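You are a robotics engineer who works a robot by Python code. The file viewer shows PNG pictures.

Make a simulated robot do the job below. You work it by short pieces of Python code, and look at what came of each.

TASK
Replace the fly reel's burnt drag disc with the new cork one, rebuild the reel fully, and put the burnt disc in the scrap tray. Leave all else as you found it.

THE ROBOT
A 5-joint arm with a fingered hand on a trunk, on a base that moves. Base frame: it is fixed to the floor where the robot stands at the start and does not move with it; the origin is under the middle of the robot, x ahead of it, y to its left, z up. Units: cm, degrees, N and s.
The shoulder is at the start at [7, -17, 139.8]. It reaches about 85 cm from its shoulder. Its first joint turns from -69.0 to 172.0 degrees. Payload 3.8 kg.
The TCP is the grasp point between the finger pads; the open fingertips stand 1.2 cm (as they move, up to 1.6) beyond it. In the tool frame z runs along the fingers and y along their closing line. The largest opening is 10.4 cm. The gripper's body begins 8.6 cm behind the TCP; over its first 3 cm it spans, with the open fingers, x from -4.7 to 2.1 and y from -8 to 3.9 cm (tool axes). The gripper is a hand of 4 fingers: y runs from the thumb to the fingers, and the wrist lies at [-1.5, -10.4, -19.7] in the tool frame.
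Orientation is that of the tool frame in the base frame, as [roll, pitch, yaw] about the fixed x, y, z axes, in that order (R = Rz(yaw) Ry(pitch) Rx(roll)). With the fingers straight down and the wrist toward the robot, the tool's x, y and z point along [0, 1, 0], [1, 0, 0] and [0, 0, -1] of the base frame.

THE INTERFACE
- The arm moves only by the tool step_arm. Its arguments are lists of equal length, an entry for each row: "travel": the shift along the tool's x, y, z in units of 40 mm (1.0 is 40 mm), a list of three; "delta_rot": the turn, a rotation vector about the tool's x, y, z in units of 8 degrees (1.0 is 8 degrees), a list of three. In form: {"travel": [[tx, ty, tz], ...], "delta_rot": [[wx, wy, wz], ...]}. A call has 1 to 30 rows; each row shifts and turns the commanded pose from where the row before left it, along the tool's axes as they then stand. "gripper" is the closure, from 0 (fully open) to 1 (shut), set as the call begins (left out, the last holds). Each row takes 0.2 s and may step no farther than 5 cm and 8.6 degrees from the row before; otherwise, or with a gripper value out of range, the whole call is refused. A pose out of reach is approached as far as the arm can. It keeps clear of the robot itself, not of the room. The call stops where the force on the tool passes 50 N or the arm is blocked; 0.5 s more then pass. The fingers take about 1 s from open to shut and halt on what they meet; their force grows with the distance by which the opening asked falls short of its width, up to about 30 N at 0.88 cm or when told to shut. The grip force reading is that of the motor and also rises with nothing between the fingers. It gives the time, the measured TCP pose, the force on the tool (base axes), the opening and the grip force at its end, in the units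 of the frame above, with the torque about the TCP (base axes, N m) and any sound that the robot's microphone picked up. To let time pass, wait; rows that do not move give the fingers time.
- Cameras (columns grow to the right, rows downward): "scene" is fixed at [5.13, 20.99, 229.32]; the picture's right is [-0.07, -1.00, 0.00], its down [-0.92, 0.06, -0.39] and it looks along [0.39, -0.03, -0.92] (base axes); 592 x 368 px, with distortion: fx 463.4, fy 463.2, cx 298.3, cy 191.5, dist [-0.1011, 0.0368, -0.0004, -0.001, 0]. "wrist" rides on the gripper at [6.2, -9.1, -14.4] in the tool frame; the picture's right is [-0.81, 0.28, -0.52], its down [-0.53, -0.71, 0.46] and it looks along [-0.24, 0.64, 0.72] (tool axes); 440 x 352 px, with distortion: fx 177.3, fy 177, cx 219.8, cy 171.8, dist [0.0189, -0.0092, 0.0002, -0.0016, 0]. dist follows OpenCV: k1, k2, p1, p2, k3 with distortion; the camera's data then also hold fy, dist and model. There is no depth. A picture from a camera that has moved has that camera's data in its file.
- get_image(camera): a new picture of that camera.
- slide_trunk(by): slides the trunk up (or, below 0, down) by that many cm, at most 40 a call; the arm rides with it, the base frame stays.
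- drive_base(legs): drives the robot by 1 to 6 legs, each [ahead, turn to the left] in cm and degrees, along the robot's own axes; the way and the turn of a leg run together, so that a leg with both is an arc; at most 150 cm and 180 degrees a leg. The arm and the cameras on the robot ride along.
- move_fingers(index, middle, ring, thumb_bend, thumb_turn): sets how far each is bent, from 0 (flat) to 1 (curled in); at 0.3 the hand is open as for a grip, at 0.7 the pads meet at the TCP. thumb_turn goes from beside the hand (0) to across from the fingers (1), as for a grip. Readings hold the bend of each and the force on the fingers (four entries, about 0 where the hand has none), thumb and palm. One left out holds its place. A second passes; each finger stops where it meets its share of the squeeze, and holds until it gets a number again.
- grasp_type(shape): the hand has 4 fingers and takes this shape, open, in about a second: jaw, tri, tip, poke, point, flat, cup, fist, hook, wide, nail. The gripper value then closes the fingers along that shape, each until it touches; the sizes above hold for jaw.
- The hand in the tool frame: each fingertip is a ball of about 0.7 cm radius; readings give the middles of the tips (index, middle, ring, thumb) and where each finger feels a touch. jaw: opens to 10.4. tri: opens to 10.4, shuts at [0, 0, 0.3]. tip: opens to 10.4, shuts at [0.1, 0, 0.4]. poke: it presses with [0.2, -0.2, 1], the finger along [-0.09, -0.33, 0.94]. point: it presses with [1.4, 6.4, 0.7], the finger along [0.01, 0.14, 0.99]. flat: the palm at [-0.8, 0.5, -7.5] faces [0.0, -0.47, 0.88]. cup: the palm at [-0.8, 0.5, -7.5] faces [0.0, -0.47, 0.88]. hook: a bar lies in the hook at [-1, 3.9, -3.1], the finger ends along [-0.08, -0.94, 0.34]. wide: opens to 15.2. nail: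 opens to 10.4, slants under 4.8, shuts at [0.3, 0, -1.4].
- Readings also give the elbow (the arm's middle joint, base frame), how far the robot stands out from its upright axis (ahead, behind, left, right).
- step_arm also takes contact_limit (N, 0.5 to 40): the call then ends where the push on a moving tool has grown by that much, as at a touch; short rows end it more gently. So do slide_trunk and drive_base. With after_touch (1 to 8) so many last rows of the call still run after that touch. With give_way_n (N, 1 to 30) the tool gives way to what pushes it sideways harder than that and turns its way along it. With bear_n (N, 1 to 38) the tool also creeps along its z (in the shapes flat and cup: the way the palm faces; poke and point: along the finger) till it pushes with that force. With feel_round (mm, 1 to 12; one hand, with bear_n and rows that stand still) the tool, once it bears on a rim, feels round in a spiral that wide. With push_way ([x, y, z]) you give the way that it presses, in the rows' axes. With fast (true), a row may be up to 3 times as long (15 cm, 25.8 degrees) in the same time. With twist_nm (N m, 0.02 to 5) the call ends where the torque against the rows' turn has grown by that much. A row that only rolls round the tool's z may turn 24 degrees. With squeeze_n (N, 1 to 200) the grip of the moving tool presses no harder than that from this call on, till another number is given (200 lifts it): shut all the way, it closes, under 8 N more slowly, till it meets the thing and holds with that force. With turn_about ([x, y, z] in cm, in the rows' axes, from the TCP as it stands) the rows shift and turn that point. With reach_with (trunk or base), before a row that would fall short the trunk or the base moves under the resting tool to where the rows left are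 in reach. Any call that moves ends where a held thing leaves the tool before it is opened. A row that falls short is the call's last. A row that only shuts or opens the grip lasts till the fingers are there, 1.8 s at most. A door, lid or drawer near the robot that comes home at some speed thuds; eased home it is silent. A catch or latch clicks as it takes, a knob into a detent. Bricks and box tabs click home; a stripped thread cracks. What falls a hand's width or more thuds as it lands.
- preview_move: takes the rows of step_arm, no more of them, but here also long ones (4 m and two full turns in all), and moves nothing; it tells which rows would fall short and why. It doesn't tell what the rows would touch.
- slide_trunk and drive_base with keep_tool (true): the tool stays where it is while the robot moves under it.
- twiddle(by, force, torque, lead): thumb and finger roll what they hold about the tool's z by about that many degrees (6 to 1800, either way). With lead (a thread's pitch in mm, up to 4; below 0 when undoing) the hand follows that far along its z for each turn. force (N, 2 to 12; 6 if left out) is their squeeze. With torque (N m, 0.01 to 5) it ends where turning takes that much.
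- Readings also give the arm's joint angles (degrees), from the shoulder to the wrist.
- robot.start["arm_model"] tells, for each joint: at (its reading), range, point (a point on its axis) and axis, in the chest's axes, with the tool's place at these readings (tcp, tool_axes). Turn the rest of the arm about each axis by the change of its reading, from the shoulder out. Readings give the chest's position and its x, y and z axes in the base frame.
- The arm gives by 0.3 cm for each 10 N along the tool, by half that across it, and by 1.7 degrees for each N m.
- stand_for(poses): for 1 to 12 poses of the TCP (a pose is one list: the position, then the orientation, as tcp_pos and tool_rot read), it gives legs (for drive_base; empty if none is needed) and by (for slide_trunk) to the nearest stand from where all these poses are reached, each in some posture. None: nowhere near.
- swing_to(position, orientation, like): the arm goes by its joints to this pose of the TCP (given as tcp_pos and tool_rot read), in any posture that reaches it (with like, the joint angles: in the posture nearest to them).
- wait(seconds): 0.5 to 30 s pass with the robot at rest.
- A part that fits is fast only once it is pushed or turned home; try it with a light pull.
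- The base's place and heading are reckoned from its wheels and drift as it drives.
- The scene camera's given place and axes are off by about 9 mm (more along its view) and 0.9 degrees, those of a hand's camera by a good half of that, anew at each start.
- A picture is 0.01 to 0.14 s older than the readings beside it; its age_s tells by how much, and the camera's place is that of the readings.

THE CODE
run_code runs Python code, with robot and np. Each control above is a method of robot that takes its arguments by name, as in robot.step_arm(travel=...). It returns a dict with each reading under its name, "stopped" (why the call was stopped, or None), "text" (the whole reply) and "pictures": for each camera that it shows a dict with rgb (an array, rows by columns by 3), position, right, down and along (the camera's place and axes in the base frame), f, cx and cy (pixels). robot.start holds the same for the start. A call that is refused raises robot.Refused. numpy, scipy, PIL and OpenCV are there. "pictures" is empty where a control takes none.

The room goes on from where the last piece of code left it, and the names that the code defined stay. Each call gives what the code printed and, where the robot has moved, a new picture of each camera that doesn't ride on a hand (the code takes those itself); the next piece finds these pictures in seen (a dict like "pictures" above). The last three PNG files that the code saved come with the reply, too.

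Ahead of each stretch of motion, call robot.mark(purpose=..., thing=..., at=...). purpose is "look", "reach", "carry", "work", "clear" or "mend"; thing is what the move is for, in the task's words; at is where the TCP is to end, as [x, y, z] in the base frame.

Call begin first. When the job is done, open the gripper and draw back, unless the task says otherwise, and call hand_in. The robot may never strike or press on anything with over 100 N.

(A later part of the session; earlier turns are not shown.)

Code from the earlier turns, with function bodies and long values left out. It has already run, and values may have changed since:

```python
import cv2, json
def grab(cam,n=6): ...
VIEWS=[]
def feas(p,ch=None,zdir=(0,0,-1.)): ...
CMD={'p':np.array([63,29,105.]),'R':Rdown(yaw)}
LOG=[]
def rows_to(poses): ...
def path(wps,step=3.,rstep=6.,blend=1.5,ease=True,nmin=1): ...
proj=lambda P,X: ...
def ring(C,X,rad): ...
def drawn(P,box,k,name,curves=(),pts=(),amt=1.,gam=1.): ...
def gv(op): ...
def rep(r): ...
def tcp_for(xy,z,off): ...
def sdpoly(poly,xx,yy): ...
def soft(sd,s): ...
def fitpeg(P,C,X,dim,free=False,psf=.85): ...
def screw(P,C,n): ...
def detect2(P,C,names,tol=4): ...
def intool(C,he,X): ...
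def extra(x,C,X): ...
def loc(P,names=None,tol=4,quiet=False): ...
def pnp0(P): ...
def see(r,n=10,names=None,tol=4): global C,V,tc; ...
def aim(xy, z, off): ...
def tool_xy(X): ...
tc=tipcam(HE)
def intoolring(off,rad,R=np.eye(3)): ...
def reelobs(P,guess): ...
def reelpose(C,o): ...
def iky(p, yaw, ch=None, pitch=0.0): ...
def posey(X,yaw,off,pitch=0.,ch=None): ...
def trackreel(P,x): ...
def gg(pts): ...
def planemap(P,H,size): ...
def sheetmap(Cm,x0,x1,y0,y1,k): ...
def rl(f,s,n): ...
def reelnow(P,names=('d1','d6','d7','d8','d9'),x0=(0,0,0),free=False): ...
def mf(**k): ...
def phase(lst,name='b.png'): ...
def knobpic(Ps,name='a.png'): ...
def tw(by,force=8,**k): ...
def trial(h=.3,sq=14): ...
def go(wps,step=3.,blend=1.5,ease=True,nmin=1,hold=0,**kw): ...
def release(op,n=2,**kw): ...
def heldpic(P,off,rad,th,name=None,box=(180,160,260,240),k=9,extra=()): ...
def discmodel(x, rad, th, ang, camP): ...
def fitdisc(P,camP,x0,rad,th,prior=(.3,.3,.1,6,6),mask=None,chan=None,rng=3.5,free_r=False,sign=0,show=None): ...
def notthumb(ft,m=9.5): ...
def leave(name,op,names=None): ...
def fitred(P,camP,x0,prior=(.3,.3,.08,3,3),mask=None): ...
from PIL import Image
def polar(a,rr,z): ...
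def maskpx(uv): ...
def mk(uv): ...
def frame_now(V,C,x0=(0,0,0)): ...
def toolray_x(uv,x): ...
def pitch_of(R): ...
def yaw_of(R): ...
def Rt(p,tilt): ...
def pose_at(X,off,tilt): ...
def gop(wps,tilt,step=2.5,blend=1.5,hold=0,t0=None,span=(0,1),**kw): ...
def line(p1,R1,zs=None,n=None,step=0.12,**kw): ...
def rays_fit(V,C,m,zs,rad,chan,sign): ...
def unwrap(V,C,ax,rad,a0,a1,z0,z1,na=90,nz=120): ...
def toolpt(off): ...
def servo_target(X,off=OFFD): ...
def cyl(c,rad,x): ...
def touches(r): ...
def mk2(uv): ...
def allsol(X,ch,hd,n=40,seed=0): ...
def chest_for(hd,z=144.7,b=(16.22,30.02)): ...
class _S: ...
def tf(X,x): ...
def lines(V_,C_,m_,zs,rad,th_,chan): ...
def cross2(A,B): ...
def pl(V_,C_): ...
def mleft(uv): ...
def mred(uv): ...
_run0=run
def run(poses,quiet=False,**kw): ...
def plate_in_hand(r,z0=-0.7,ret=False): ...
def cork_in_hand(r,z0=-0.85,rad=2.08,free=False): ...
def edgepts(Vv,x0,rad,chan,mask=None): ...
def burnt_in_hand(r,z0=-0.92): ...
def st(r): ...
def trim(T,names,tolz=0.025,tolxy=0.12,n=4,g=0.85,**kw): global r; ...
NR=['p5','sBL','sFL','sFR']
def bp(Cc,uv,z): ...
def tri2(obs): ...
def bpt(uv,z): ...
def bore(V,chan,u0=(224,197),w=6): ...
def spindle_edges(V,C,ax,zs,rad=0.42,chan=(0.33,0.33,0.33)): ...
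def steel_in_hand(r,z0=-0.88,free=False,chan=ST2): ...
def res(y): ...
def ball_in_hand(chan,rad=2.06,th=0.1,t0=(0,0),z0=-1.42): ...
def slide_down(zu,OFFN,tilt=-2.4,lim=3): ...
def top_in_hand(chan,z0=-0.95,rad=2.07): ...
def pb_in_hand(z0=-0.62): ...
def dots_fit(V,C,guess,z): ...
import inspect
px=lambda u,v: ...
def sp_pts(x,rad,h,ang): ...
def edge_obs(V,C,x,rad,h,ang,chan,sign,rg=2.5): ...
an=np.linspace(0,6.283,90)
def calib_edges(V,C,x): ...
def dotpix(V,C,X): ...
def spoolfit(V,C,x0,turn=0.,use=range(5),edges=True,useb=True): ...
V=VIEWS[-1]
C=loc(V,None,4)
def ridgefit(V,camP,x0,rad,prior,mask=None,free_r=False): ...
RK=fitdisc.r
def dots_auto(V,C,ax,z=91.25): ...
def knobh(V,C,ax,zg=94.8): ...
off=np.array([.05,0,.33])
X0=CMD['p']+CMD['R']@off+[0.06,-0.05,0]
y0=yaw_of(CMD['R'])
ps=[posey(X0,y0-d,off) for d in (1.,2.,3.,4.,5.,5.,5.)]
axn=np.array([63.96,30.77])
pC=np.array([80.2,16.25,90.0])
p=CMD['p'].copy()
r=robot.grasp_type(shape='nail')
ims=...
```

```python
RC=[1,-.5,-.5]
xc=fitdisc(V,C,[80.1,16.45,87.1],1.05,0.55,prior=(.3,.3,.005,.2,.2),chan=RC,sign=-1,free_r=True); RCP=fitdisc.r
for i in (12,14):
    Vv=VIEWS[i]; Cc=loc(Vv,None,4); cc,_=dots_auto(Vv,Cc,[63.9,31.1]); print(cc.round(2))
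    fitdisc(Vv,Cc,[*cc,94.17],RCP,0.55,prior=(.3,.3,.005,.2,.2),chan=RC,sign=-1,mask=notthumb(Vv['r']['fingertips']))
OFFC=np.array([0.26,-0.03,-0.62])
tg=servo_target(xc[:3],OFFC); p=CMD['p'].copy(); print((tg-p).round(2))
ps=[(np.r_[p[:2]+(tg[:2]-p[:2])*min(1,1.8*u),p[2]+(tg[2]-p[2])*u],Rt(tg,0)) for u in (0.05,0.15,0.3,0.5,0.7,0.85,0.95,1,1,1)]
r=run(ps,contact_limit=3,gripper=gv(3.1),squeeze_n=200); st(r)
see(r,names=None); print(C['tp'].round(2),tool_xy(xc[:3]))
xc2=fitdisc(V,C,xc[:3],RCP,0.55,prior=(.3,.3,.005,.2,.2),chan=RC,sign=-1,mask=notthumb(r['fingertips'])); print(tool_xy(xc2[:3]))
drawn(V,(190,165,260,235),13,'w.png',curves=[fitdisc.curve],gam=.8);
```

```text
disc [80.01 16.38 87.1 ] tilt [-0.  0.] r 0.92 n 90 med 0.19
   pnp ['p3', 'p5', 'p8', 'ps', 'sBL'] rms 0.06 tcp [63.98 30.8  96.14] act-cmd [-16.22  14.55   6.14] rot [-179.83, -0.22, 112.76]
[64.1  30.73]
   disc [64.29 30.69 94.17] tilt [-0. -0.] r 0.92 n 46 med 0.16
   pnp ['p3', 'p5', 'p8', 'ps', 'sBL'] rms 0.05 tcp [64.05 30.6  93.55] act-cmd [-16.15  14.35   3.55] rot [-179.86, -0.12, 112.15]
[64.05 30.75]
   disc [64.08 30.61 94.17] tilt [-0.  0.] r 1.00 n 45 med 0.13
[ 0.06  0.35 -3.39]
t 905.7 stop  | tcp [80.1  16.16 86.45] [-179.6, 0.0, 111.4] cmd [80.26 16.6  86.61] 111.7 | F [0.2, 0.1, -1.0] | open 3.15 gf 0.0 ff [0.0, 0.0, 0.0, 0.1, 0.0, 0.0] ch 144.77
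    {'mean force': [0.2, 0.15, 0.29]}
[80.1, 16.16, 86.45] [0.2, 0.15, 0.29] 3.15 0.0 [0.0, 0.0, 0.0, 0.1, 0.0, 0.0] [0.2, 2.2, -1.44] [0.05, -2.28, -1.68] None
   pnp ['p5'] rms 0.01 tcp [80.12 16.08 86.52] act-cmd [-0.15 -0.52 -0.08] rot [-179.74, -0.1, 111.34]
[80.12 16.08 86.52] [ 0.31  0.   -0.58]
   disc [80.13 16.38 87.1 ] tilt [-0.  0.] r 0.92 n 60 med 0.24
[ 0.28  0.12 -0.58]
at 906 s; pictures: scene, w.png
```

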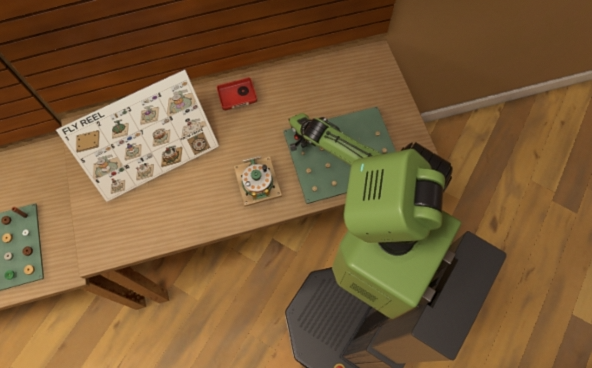

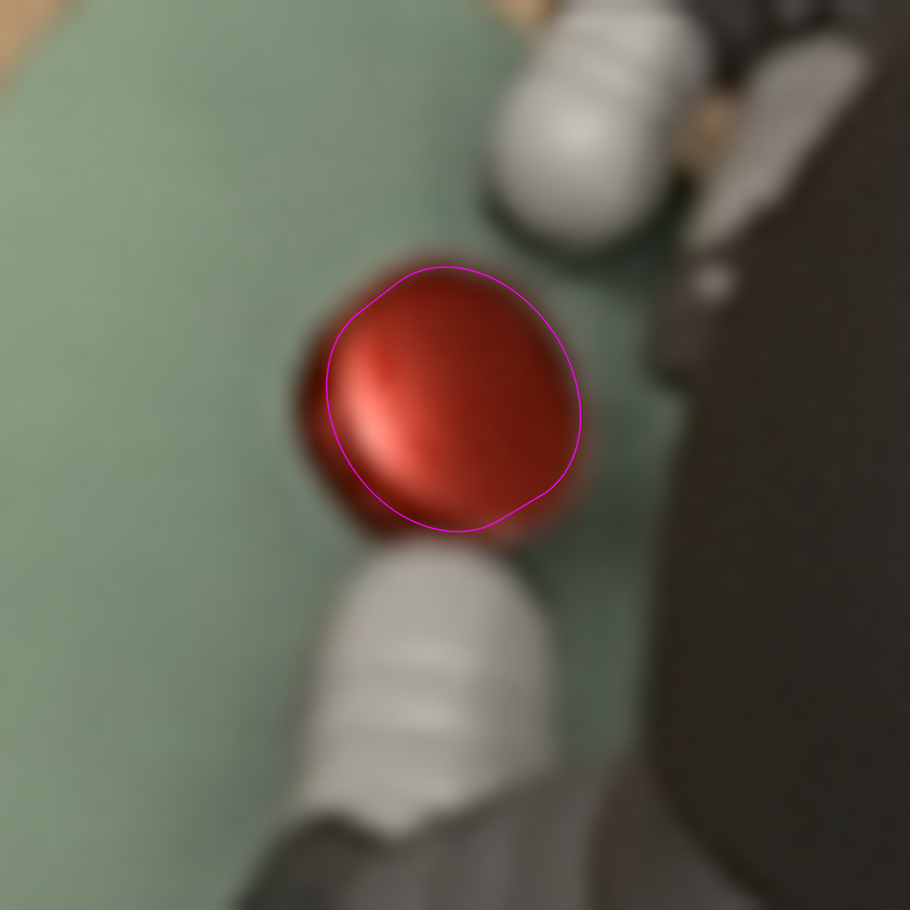

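```python
def rchrom(V):
    f=V['rgbf']; s=f.sum(2)+30; W=dict(V); W['rgbf']=np.repeat((255*(f[...,0]-f[...,1])/s)[...,None],3,2); return W
for th in (0.45,0.6,0.75):
    xc2=fitdisc(V,C,[80.08,16.38,87.1],1.05,th,prior=(.3,.3,.005,.2,.2),chan=[0,1,0],sign=1,mask=notthumb(r['fingertips']),free_r=True,rng=2.); print(tool_xy(xc2[:3]))
xc2=fitdisc(V,C,[80.08,16.38,87.1],1.05,0.6,prior=(.3,.3,.005,.2,.2),chan=[0,1,0],sign=1,mask=notthumb(r['fingertips']),free_r=True,rng=2.); RCP=fitdisc.r
drawn(V,(190,165,260,235),13,'w.png',curves=[fitdisc.curve],gam=.8);
```

```text
disc [80.   16.39 87.1 ] tilt [ 0.  -0.1] r 1.09 n 73 med 0.30
[ 0.33 -0.   -0.58]
   disc [79.94 16.41 87.1 ] tilt [ 0.  -0.1] r 1.03 n 75 med 0.18
[ 0.37 -0.05 -0.58]
   disc [79.88 16.43 87.1 ] tilt [0. 0.] r 0.99 n 77 med 0.07
[ 0.41 -0.1  -0.58]
   disc [79.94 16.41 87.1 ] tilt [ 0.  -0.1] r 1.03 n 75 med 0.18
at 906 s; pictures: w.png
```

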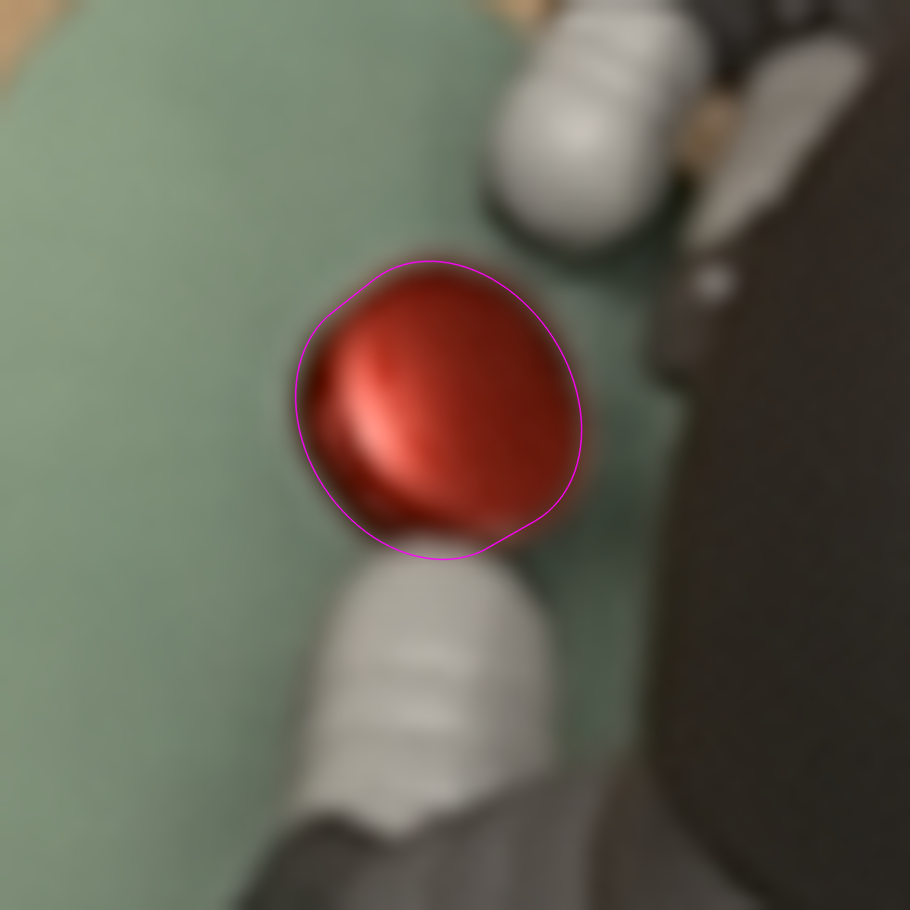

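```python
d=0.15*CMD['R'][:,0]-0.05*CMD['R'][:,1]+[0,0,-0.07]
r=run([(CMD['p']+d,CMD['R'])]*2,quiet=True)
r=run([(CMD['p'],CMD['R'])]*5,gripper=gv(0.9),squeeze_n=12); st(r)
see(r,names=None); print(C['tp'].round(2)); VC0=V
xc2=fitdisc(V,C,[79.9,16.42,87.1],0.99,0.75,prior=(.3,.3,.005,.2,.2),chan=[0,1,0],sign=1,mask=notthumb(r['fingertips']),rng=2.); OFFC=tool_xy(xc2[:3]); print(OFFC)
if min(r['finger forces'][0],r['finger forces'][4])>4:
    robot.mark(purpose='carry',thing='cap',at=[64.2,30.6,93.55])
    p=CMD['p'].copy()
    r=run([(p+[0,0,z],CMD['R']) for z in (0.2,0.5,0.9,1.4,1.4,1.4)]); st(r)
    see(r,names=None)
    uc=fitdisc(V,tc,OFFC,0.99,0.75,prior=(.3,.3,.05,6,6),chan=[0,1,0],sign=1,mask=notthumb(r['fingertips']),rng=2.)
cvc=proj(tc,discmodel(np.r_[OFFC,0,0],.99,.75,an,tc)[0])
ims=[drawn(Vv,(195,172,250,227),6,None,curves=[cvc],gam=.8) for Vv in (VC0,V,VIEWS[14])]
Image.fromarray(np.hstack(ims)).save('w.png')
```

```text
t 908.4 stop  | tcp [79.99 16.13 86.56] [-179.7, -0.1, 111.5] cmd [80.16 16.73 86.54] 111.7 | F [-0.2, -0.6, 1.8] | open 1.53 gf 11.7 ff [12.0, 0.0, 0.0, 0.0, 12.6, 0.0] ch 144.77
    {'mean force': [-0.12, -0.09, 1.41], 'touch': [[0.26, 0.98, -0.85], None, None, [0.19, -1.22, -0.93]]}
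[79.99, 16.13, 86.56] [-0.12, -0.09, 1.41] 1.53 11.7 [12.0, 0.0, 0.0, 0.0, 12.6, 0.0] [0.25, 1.45, -1.42] [0.28, -1.7, -1.55] [[0.26, 0.98, -0.85], None, None, [0.19, -1.22, -0.93]]
   pnp ['p5'] rms 0.01 tcp [80.1  16.21 86.53] act-cmd [-0.06 -0.51 -0.  ] rot [-179.8, -0.23, 111.32]
[80.1  16.21 86.53]
   disc [79.84 16.47 87.1 ] tilt [0. 0.] r 0.99 n 52 med 0.06
[ 0.33 -0.15 -0.57]
t 909.7 stop  | tcp [80.03 16.39 87.73] [-179.7, 0.0, 111.2] cmd [80.16 16.73 87.94] 111.7 | F [-0.6, -0.3, -1.0] | open 1.49 gf 12.2 ff [11.4, 0.0, 0.0, 0.0, 11.7, 0.0] ch 144.77
    {'mean force': [-0.33, 0.23, -0.31], 'touch': [[0.35, 1.02, -0.83], None, None, [0.3, -1.28, -0.86]]}
[80.03, 16.39, 87.73] [-0.33, 0.23, -0.31] 1.49 12.2 [11.4, 0.0, 0.0, 0.0, 11.7, 0.0] [0.31, 1.41, -1.27] [0.2, -1.74, -1.47] [[0.35, 1.02, -0.83], None, None, [0.3, -1.28, -0.86]]
   pnp ['p5'] rms 0.02 tcp [80.06 16.35 87.85] act-cmd [-0.1  -0.38 -0.09] rot [-179.92, 0.14, 111.26]
   disc [ 0.33 -0.22 -0.56] tilt [2.  0.9] r 0.99 n 50 med 0.04
at 910 s; pictures: scene, w.png
```

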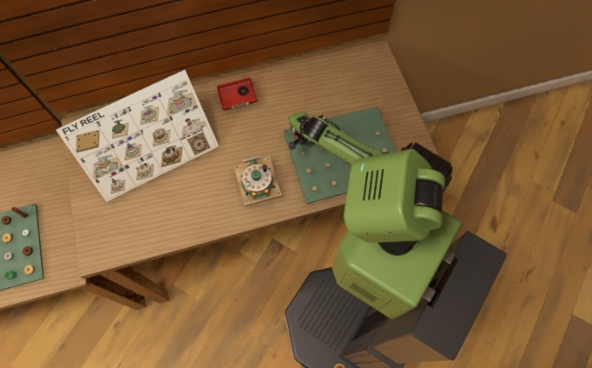

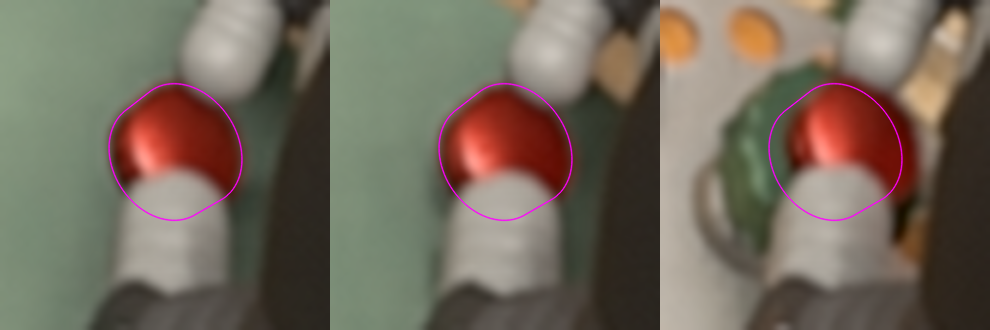

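```python
OFFC=np.array([0.33,-0.18,-0.56])
pH,RH=pose_at([axn[0],axn[1],95.5],OFFC,0); print(pH.round(2),yaw_of(RH))
pH=pH+[0.1,0.2,0.05]
p=CMD['p'].copy()
r=gop([p+[-0.3,0.3,2.2],[76,20,94.5],[69,26.5,96.9],pH+[0.7,-0.5,1.2],pH+[0,0,0.6],pH],0,step=1.9,blend=1.2,hold=2); st(r)
see(r,n=16,names=NR); print(C['tp'].round(2),'under',toolpt(OFFC).round(2))
c,a=dots_auto(V,C,axn); print(c.round(2),a)
cvc=proj(tc,discmodel(np.r_[uc[:3],0,0],.99,.75,an,tc)[0])
drawn(V,(185,170,260,245),12,'w.png',curves=[cvc,proj(C,discmodel(np.r_[c[:2],92.95,0,0],RK,1.2,an,C)[0]),proj(C,discmodel(np.r_[c[:2],94.15,0,0],.6,.6,an,C)[0])],gam=.8);
```

```text
[64.33 30.72 94.94] 143.64140700012305
t 913.9 stop  | tcp [64.47 30.57 94.97] [-179.9, -0.2, 143.7] cmd [64.43 30.92 94.99] 143.7 | F [0.7, 0.8, 1.0] | open 1.48 gf 12.3 ff [11.6, 0.0, 0.1, 0.0, 12.1, 0.1] ch 144.77
    {'mean force': [0.07, 0.05, 0.09], 'touch': [[0.43, 0.94, -0.76], None, None, [0.23, -1.13, -0.99]]}
[64.47, 30.57, 94.97] [0.07, 0.05, 0.09] 1.48 12.3 [11.6, 0.0, 0.1, 0.0, 12.1, 0.1] [0.31, 1.41, -1.27] [0.2, -1.72, -1.4] [[0.43, 0.94, -0.76], None, None, [0.23, -1.13, -0.99]]
   pnp ['p5', 'sFL', 'sFR'] rms 0.02 tcp [64.51 30.61 94.99] act-cmd [ 0.08 -0.31 -0.  ] rot [-179.92, -0.14, 143.7]
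[64.51 30.61 94.99] under [64.14 30.66 95.55]
[63.94 30.75] [ 28.  68.  98. 158. 188. 218. 248.]
at 914 s; pictures: scene, w.png
```

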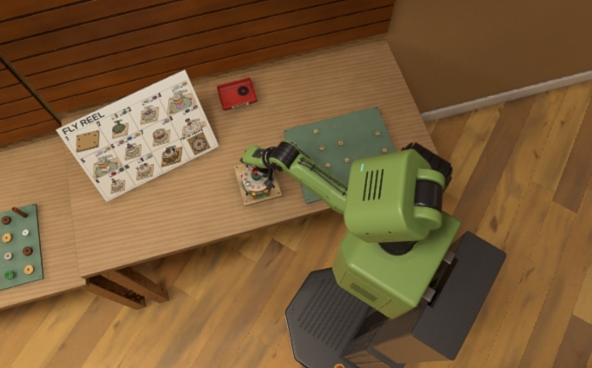

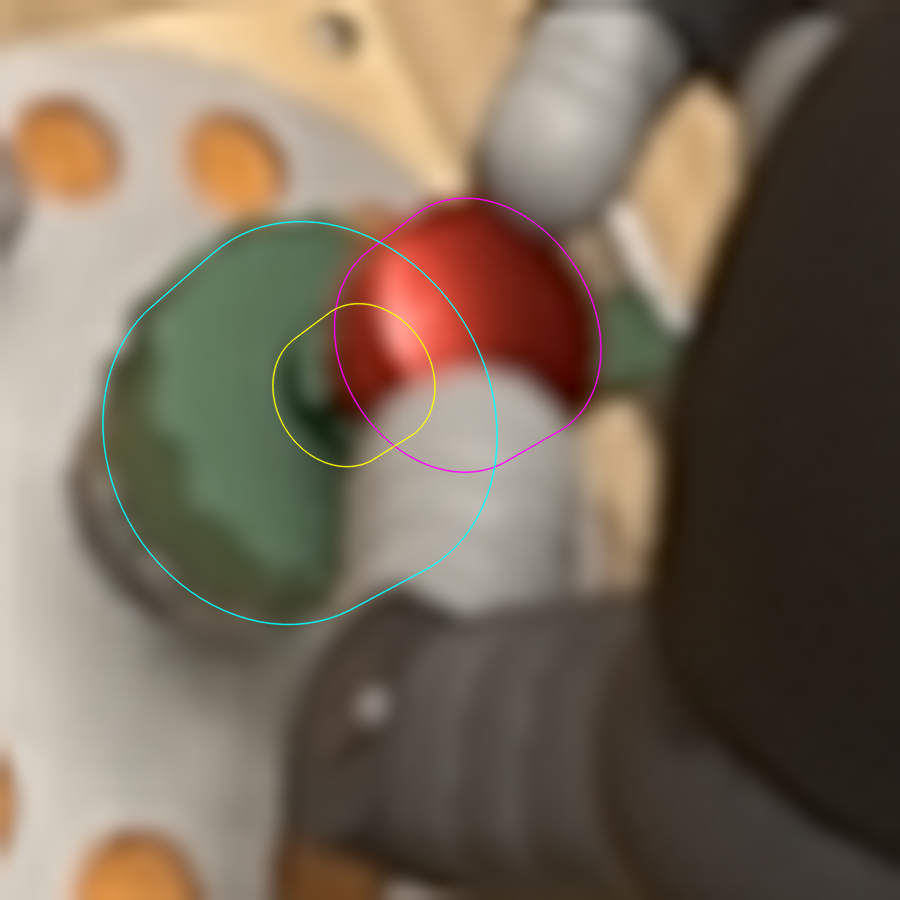

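```python
axn=np.array([63.92,30.76])
tg=servo_target([*axn,95.03],OFFC); p=CMD['p'].copy(); print((tg-p).round(2))
r=run([(np.r_[p[:2]+(tg[:2]-p[:2])*min(1,2*u),p[2]+(tg[2]-p[2])*u],Rt(tg,0)) for u in (.25,.6,1,1,1)],contact_limit=3); st(r)
see(r,n=16,names=NR); print(C['tp'].round(2),'under',toolpt(OFFC).round(2))
c,a=dots_auto(V,C,axn); print(c.round(2),a)
drawn(V,(185,170,260,245),12,'w.png',curves=[cvc,proj(C,discmodel(np.r_[c[:2],92.95,0,0],RK,1.2,an,C)[0]),proj(C,discmodel(np.r_[c[:2],94.15,0,0],.6,.6,an,C)[0])],gam=.8);
```

```text
[-0.22  0.1  -0.52]
t 915.1 stop  | tcp [64.13 30.78 94.47] [-179.8, -0.2, 143.6] cmd [64.21 31.02 94.47] 144.1 | F [0.3, 0.6, -0.2] | open 1.5 gf 12.0 ff [12.8, 0.0, 0.1, 0.1, 13.6, 0.0] ch 144.77
    {'mean force': [-0.21, 0.44, 0.21], 'touch': [[0.4, 0.92, -0.8], None, None, [0.07, -1.2, -0.9]]}
[64.13, 30.78, 94.47] [-0.21, 0.44, 0.21] 1.5 12.0 [12.8, 0.0, 0.1, 0.1, 13.6, 0.0] [0.35, 1.36, -1.36] [0.17, -1.66, -1.38] [[0.4, 0.92, -0.8], None, None, [0.07, -1.2, -0.9]]
   pnp ['p5', 'sFL', 'sFR'] rms 0.04 tcp [64.27 30.75 94.44] act-cmd [ 0.06 -0.27 -0.03] rot [-179.98, -0.33, 143.78]
[64.27 30.75 94.44] under [63.9  30.8  95.01]
[63.94 30.75] [ 32.  68.  98. 158. 188. 218. 248.]
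at 915 s; pictures: scene, w.png
```

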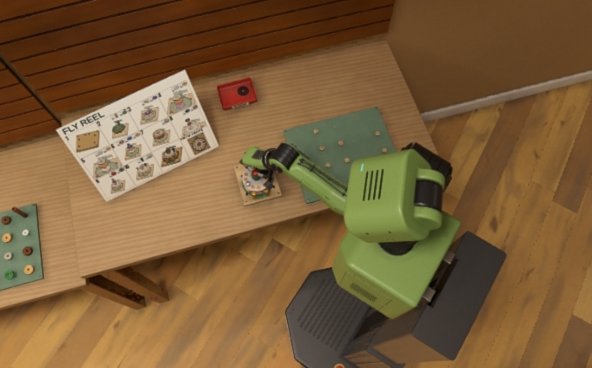

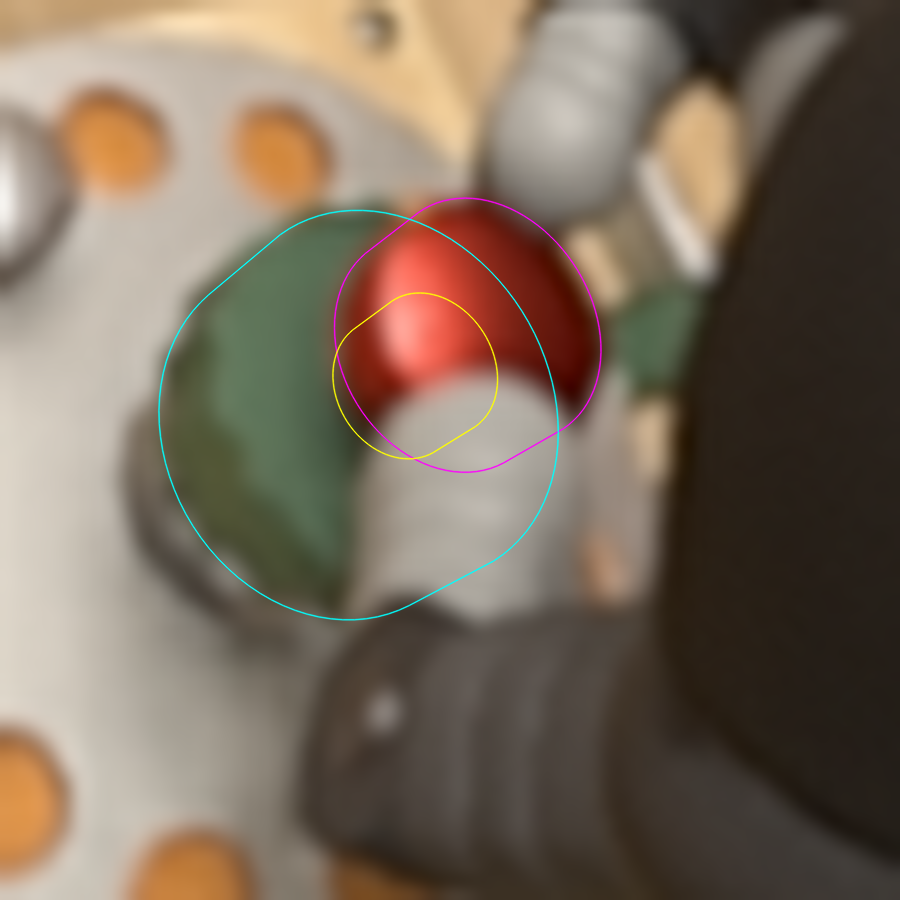

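```python
robot.mark(purpose='work',thing='cap',at=[64.27,30.75,93.55])
q=CMD['p']+[0.0,-0.02,0]
r=run([(q+[0,0,-z],CMD['R']) for z in np.r_[np.arange(0.1,1.11,0.1),1.1,1.1]],contact_limit=6); st(r); print(r.get('sound'))
see(r,n=16,names=NR); print(C['tp'].round(2),'under',toolpt(OFFC).round(2))
c,a=dots_auto(V,C,axn); print(c.round(2),a)
drawn(V,(185,170,260,245),12,'w.png',curves=[cvc,proj(C,discmodel(np.r_[c[:2],92.95,0,0],RK,1.2,an,C)[0]),proj(C,discmodel(np.r_[c[:2],94.17,0,0],.99,.75,an,C)[0])],gam=.8);
```

```text
t 917.5 stop stopped in row 9: the force on the tool changed by as much as was aske | tcp [64.19 30.66 93.91] [-179.8, -0.2, 143.6] cmd [64.21 31.   93.91] 144.1 | F [-1.4, 1.1, 2.6] | open 1.51 gf 11.7 ff [12.8, 0.0, 0.0, 0.0, 13.7, 0.1] ch 144.77
    {'touch': [[0.36, 1.01, -0.77], None, None, [0.1, -1.17, -0.89]]}
[64.19, 30.66, 93.91] [-1.4, 1.1, 2.6] 1.51 11.7 [12.8, 0.0, 0.0, 0.0, 13.7, 0.1] [0.35, 1.36, -1.36] [0.17, -1.66, -1.38] [[0.36, 1.01, -0.77], None, None, [0.1, -1.17, -0.89]]
None
   pnp ['p5', 'sFL', 'sFR'] rms 0.04 tcp [64.22 30.72 93.84] act-cmd [ 0.01 -0.28 -0.07] rot [-179.96, -0.37, 143.81]
[64.22 30.72 93.84] under [63.85 30.77 94.41]
[63.93 30.76] [ 68. 158. 188. 218.]
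at 917 s; pictures: scene, w.png
```

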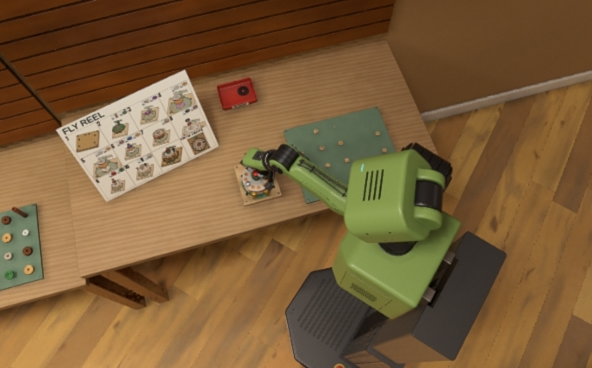

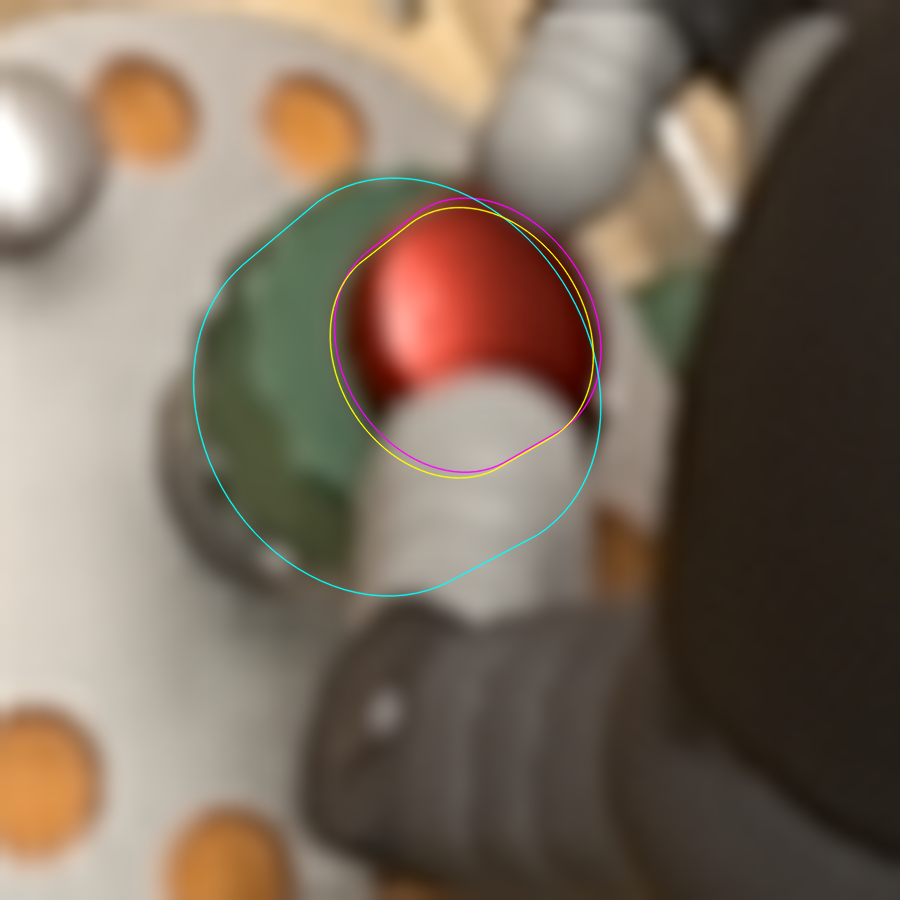

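```python
def caph(V,C,ax,z0=94.25):
    c,a=dots_auto(V,C,ax); W=rchrom(V)
    x=fitdisc(W,C,[*c,z0],1.0,0.75,prior=(.02,.02,.5,.3,.3),chan=[1,0,0],sign=-1,mask=notthumb(V['r']['fingertips']),free_r=True,rng=2.5)
    print('   t',V['r']['time'],'axis',c.round(2),'cap z %.2f'%x[2]); return x
ims=[]
for i in (3,4,5,12,13):
    Vv=VIEWS[i]
    try:
        Cc=loc(Vv,None,4); x=caph(Vv,Cc,[63.95,30.8]); u=proj(Cc,x[:3])[0].round().astype(int)
        ims.append(drawn(Vv,(u[0]-27,u[1]-27,u[0]+27,u[1]+27),6,None,curves=[fitdisc.curve],gam=.8))
    except Exception as e: print(i,e); ims.append(np.zeros((324,324,3),np.uint8))
x=caph(V,C,axn); u=proj(C,x[:3])[0].round().astype(int)
ims.append(drawn(V,(u[0]-27,u[1]-27,u[0]+27,u[1]+27),6,None,curves=[fitdisc.curve],gam=.8))
Image.fromarray(np.vstack([np.hstack(ims[:3]),np.hstack(ims[3:])])).save('w.png')
```

```text
pnp ['p3', 'p5'] rms 0.22 tcp [ 62.98  33.81 103.18] act-cmd [-1.23  2.81  9.27] rot [-179.91, -0.06, 120.68]
   disc [63.9  30.85 94.43] tilt [-0.  0.] r 0.95 n 25 med 0.07
   t 16.9 axis [63.9  30.77] cap z 94.43
   pnp ['p3', 'p5', 'ps'] rms 0.12 tcp [64.01 31.3  98.28] act-cmd [-0.2   0.3   4.37] rot [-179.7, -0.13, 114.01]
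   disc [63.94 30.79 94.3 ] tilt [0. 0.] r 0.91 n 60 med 0.16
   t 18.2 axis [63.93 30.74] cap z 94.30
   pnp ['p3', 'p5', 'ps'] rms 0.13 tcp [63.93 30.7  95.69] act-cmd [-0.28 -0.3   1.78] rot [-179.6, -0.07, 112.62]
   disc [63.95 30.76 94.29] tilt [-0.   0.1] r 0.90 n 69 med 0.20
   t 19.6 axis [63.95 30.71] cap z 94.29
   pnp ['p3', 'p5', 'p8', 'ps', 'sBL'] rms 0.06 tcp [63.98 30.8  96.14] act-cmd [-0.23 -0.2   2.23] rot [-179.83, -0.22, 112.76]
   disc [64.1  30.78 94.26] tilt [-0.  0.] r 0.88 n 58 med 0.08
   t 37.8 axis [64.1  30.73] cap z 94.26
   pnp ['p3', 'p5', 'p8', 'ps', 'sBL'] rms 0.06 tcp [64.08 30.58 93.53] act-cmd [-0.13 -0.42 -0.38] rot [-179.82, -0.14, 112.11]
   disc [64.11 30.75 94.28] tilt [-0.   0.1] r 0.92 n 69 med 0.23
   t 41.6 axis [64.11 30.74] cap z 94.28
   disc [63.93 30.84 94.32] tilt [-0.   0.1] r 0.90 n 49 med 0.17
   t 917.5 axis [63.93 30.76] cap z 94.32
at 917 s; pictures: w.png
```

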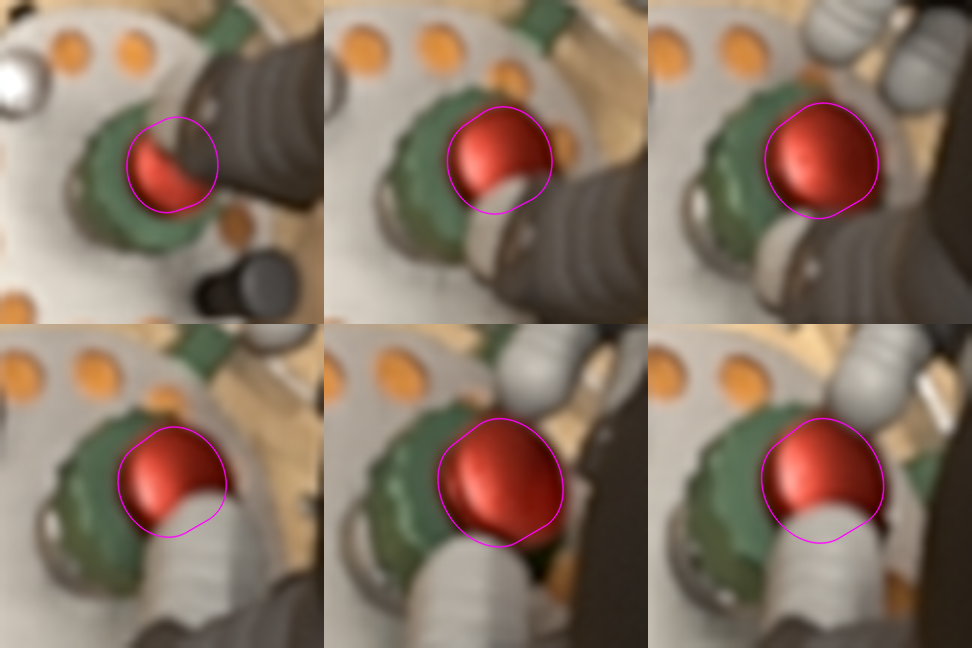

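```python
q=CMD['p']+[-0.03,0.02,0]
r=run([(q+[0,0,-z],CMD['R']) for z in np.r_[np.arange(0.08,0.61,0.075),0.6,0.6]],contact_limit=11); st(r); print(r['text'])
see(r,n=16,names=NR); print(C['tp'].round(2),'under',toolpt(OFFC).round(2))
x=caph(V,C,axn)
drawn(V,(185,170,260,245),12,'w.png',curves=[cvc,fitdisc.curve],gam=.8);
```

```text
t 919.6 stop  | tcp [64.14 30.68 93.86] [179.7, -0.2, 143.7] cmd [64.18 31.02 93.31] 143.8 | F [-0.2, -2.8, 11.0] | open 1.51 gf 12.1 ff [13.6, 0.1, 0.0, 0.1, 17.0, 0.0] ch 144.77
    {'mean force': [-0.48, -2.53, 11.37], 'touch': [[0.39, 1.04, -0.75], None, None, [0.12, -1.2, -0.95]], 'heard': 'snap'}
[64.14, 30.68, 93.86] [-0.48, -2.53, 11.37] 1.51 12.1 [13.6, 0.1, 0.0, 0.1, 17.0, 0.0] [0.35, 1.36, -1.36] [0.13, -1.68, -1.5] [[0.39, 1.04, -0.75], None, None, [0.12, -1.2, -0.95]]
time: 919.6
tcp_pos: [64.14, 30.68, 93.86]
tool_rot: [179.7, -0.2, 143.7]
contact_force: [-0.2, -2.8, 11.0]
mean force: [-0.48, -2.53, 11.37]
torque: [0.0, 0.03, 0.01]
opening: 1.51
gripper_force: 12.1
shape: nail
bend: [0.73, 1.0, 1.0, 0.5, 1.0]
finger forces: [13.6, 0.1, 0.0, 0.1, 17.0, 0.0]
fingertips: [[0.35, 1.36, -1.36], [-0.93, -0.27, -5.77], [-2.55, -0.51, -6.46], [0.13, -1.68, -1.5]]
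touch: [[0.39, 1.04, -0.75], -, -, [0.12, -1.2, -0.95]]
joint angles: [3.5, -1.0, 0.0, 97.3, 0.0, -63.6, -1.1]
elbow: [41.95, -1.33, 110.82]
joints allow a turn about the tool's z of: [0.0, 0.0]
trunk travel left (down, up): [-90.0, 4.0]
robot x, y, heading: [21.65, -0.81, 52.8]
stands out: [56.5, 27.2, 30.9, 30.9]
chest position: [21.67, -1.05, 144.77]
chest axes: [[0.6051, 0.7962, 0.0016], [-0.7962, 0.6051, -0.0001], [-0.0011, -0.0012, 1.0]]
heard: snap
   pnp ['p5', 'sFL', 'sFR'] rms 0.04 tcp [64.18 30.74 93.8 ] act-cmd [-0.   -0.28  0.49] rot [179.74, -0.45, 143.82]
[64.18 30.74 93.8 ] under [63.81 30.79 94.36]
   disc [63.93 30.88 94.23] tilt [-0.  0.] r 0.89 n 49 med 0.24
   t 919.6 axis [63.93 30.77] cap z 94.23
at 920 s; pictures: scene, w.png
```

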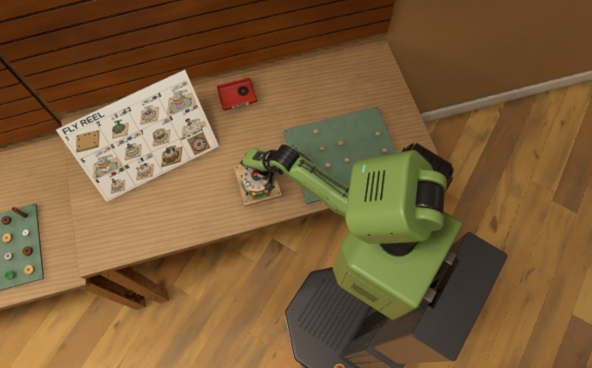

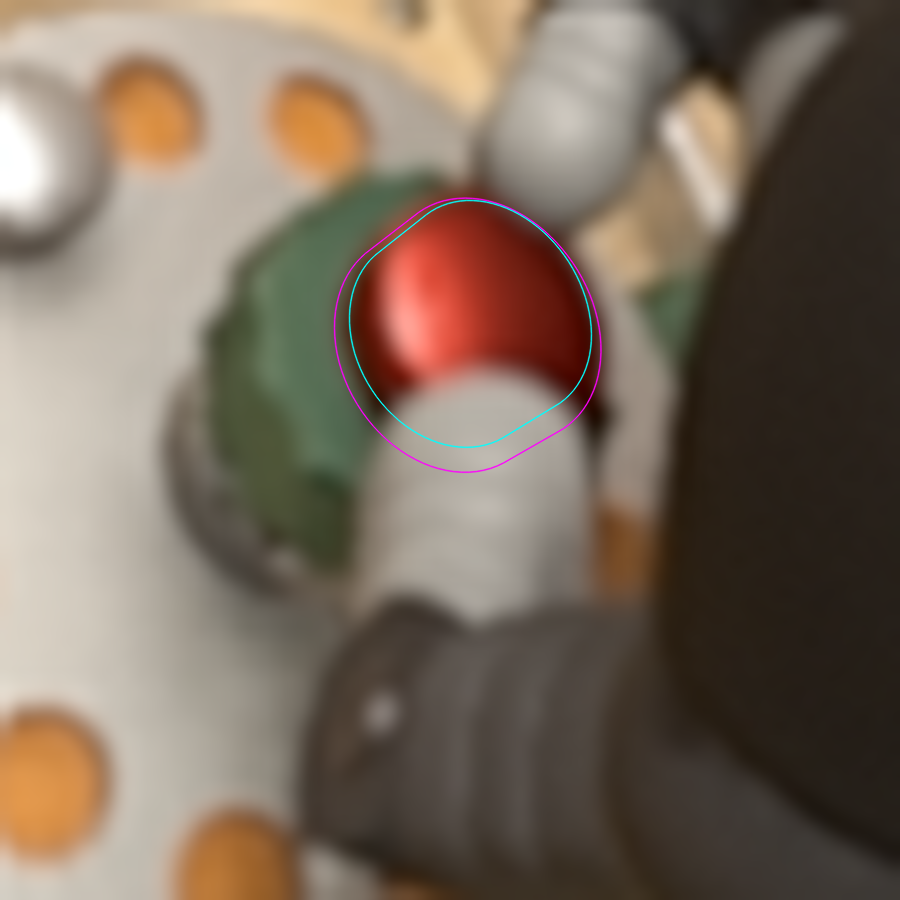

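```python
robot.mark(purpose='clear',thing='cap',at=[64.2,30.7,97.0])
p=CMD['p']+[0,-0.08,0.52]
r=run([(p,CMD['R'])],quiet=True)
r=run([(p+[0,0,z],CMD['R']) for z in (0,0.05,0.2,0.6,1.3,2.2,3.0,3.0,3.0)],gripper=gv(4.6),squeeze_n=200); st(r); print(r.get('heard'))
see(r,n=16,names=NR); print(C['tp'].round(2))
x=caph(V,C,axn); frame_now(V,C)
drawn(V,(110,120,310,320),5,'w.png',gam=.85);
```

```text
t 923.0 stop  | tcp [64.21 30.71 96.72] [-179.9, -0.4, 143.7] cmd [64.18 30.94 96.83] 143.8 | F [-0.4, -0.5, 0.4] | open 4.61 gf 0.0 ff [0.0, 0.0, 0.0, 0.1, 0.1, 0.1] ch 144.69
    {'mean force': [0.16, 0.25, -0.09]}
[64.21, 30.71, 96.72] [0.16, 0.25, -0.09] 4.61 0.0 [0.0, 0.0, 0.0, 0.1, 0.1, 0.1] [0.09, 3.04, -1.41] [0.03, -3.1, -1.52] None
None
   pnp ['p5', 'sFL', 'sFR'] rms 0.04 tcp [64.18 30.62 96.79] act-cmd [-0.   -0.32 -0.04] rot [-179.95, -0.46, 143.83]
[64.18 30.62 96.79]
   disc [63.91 30.78 94.25] tilt [-0.1  0.1] r 0.93 n 90 med 0.28
   t 923.0 axis [63.91 30.72] cap z 94.25
   disc [58.36 31.84 91.1 ] tilt [ 0.1 -0. ] r 0.49 n 90 med 0.08
   disc [59.17 27.69 91.1 ] tilt [-0.1  0. ] r 0.49 n 90 med 0.22
frame axis [63.93 30.83] turn -0.7 dist 4.25 4.23
at 923 s; pictures: scene, w.png
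```

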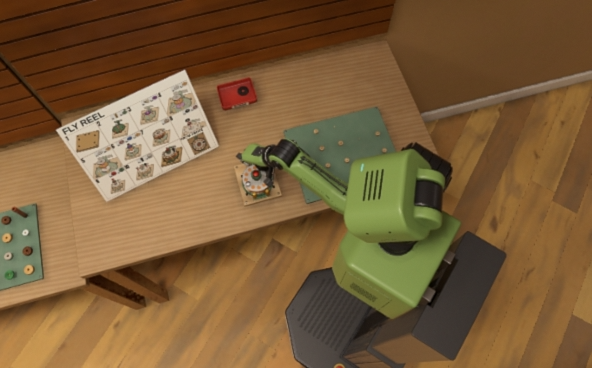

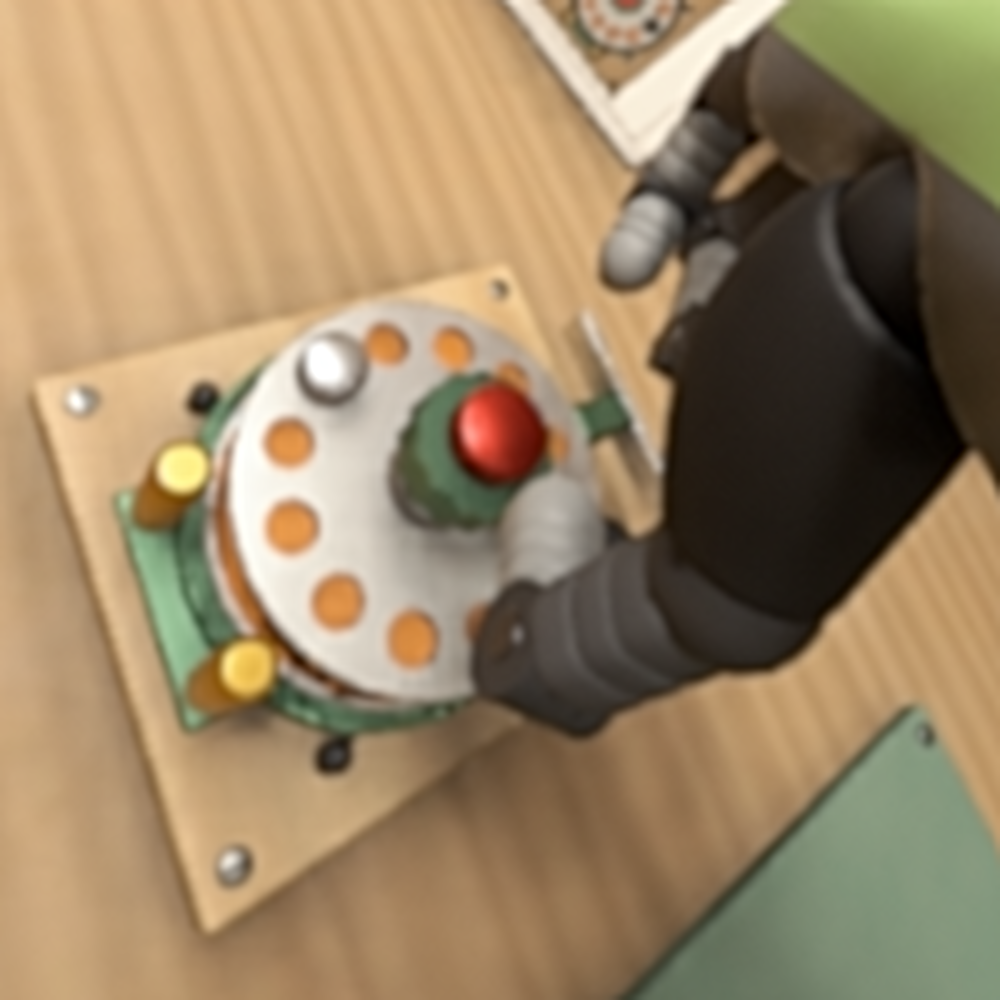

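```python
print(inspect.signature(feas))
p=CMD['p'].copy(); pe=np.array([70.,15.,108.])
for q in (pe,[66,26,103]):
    try: print(feas(np.array(q,float)))
    except Exception as e: print('feas',e)
P=[q[0] for q in path([p+[0.5,-1,3.5],pe],step=2.8,blend=2.0)]
poses=[(q,Rt(q,0)) for q in P]
T,W=rows_to(poses); pv=robot.preview_move(travel=T,delta_rot=W); print(pv['text'])
```

```text
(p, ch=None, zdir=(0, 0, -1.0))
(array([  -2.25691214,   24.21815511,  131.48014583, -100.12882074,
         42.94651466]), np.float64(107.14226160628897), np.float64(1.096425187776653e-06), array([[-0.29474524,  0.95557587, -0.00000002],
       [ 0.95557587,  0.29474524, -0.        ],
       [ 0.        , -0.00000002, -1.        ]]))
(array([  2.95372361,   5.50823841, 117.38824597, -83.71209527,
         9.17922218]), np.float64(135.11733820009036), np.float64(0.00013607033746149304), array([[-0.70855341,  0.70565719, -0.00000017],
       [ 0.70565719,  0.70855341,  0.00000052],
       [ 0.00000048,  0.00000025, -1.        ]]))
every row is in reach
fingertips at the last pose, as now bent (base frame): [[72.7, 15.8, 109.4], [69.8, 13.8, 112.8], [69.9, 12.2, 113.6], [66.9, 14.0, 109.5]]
at 923 s; pictures: scene
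```

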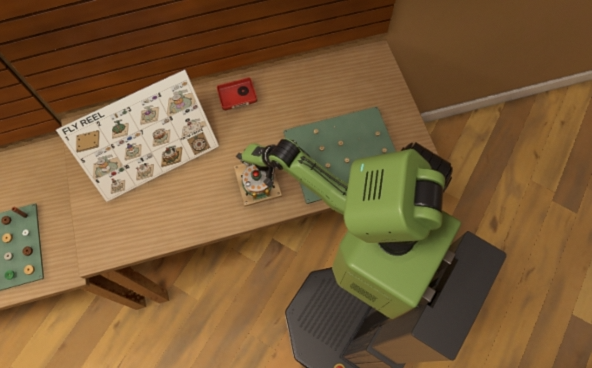

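```python
robot.mark(purpose='clear',thing='fly reel',at=[70,15,106])
pe=np.array([70.,15.,106.])
r=gop([p+[0.5,-1,3.5],pe],0,step=2.8,blend=2.0,gripper=0.0); st(r)
Vw=grab('wrist',10); Vs=grab('scene',12)
drawn(Vw,(0,0,440,352),2,'w.png')
S0=dict(robot.start['pictures']['scene'])
a=drawn(Vs,(190,60,410,220),4,None)
Image.fromarray(a).save('s.png')
Image.fromarray(cv2.resize(S0['rgb'],None,fx=1.6,fy=1.6,interpolation=cv2.INTER_LANCZOS4)).save('s0.png')
```

```text
t 925.5 stop  | tcp [ 69.89  14.68 105.97] [-179.8, 0.1, 109.1] cmd [ 70.  15. 106.] 108.9 | F [0.1, -0.4, 0.3] | open 9.9 gf 0.1 ff [0.0, 0.1, 0.0, 0.0, 0.0, 0.0] ch 144.69
[69.89, 14.68, 105.97] [0.1, -0.4, 0.3] 9.9 0.1 [0.0, 0.1, 0.0, 0.0, 0.0, 0.0] [0.03, 5.83, 0.15] [0.03, -5.88, 0.21] None
at 925 s; pictures: scene, w.png, s.png, s0.png
```

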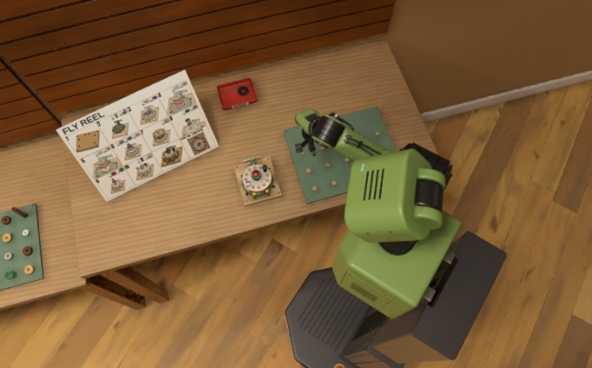

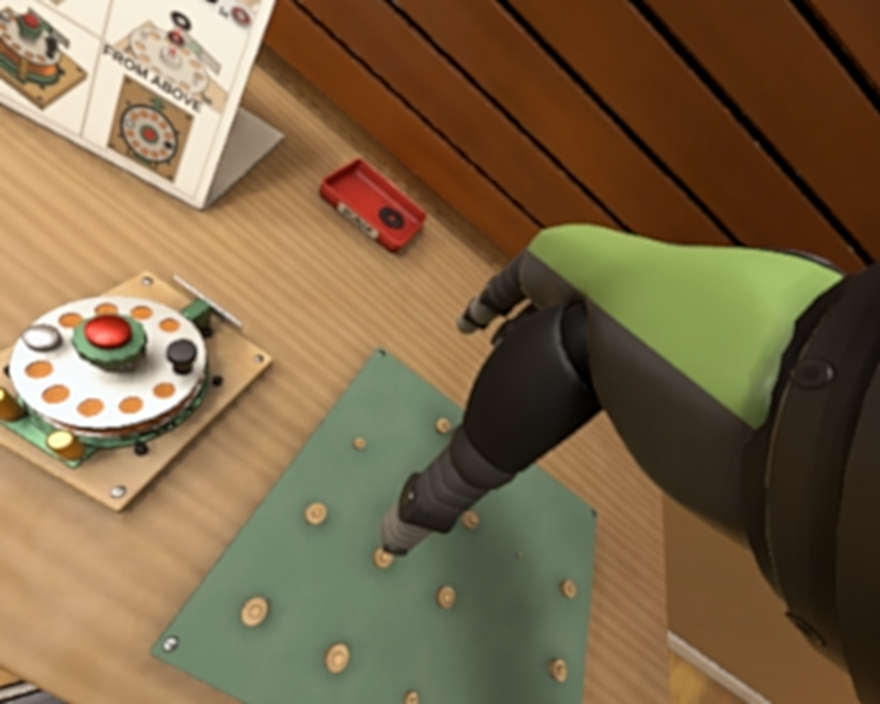

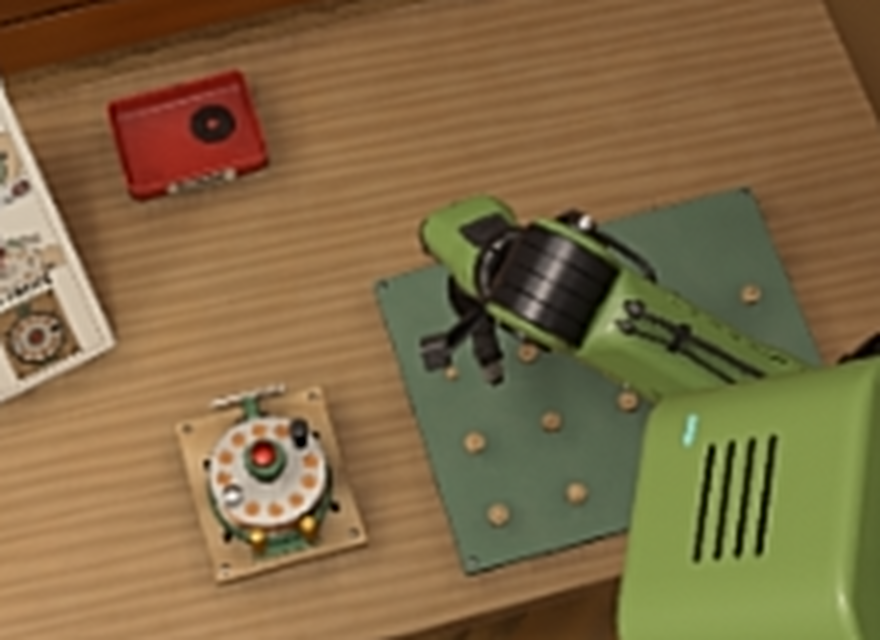

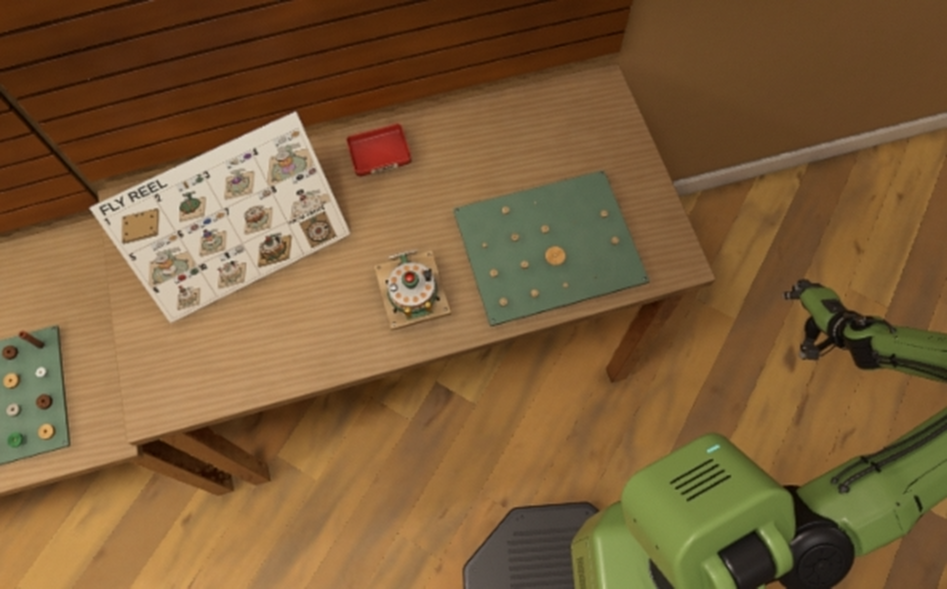

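Request:
hand_in()

```text
Handed in.
```

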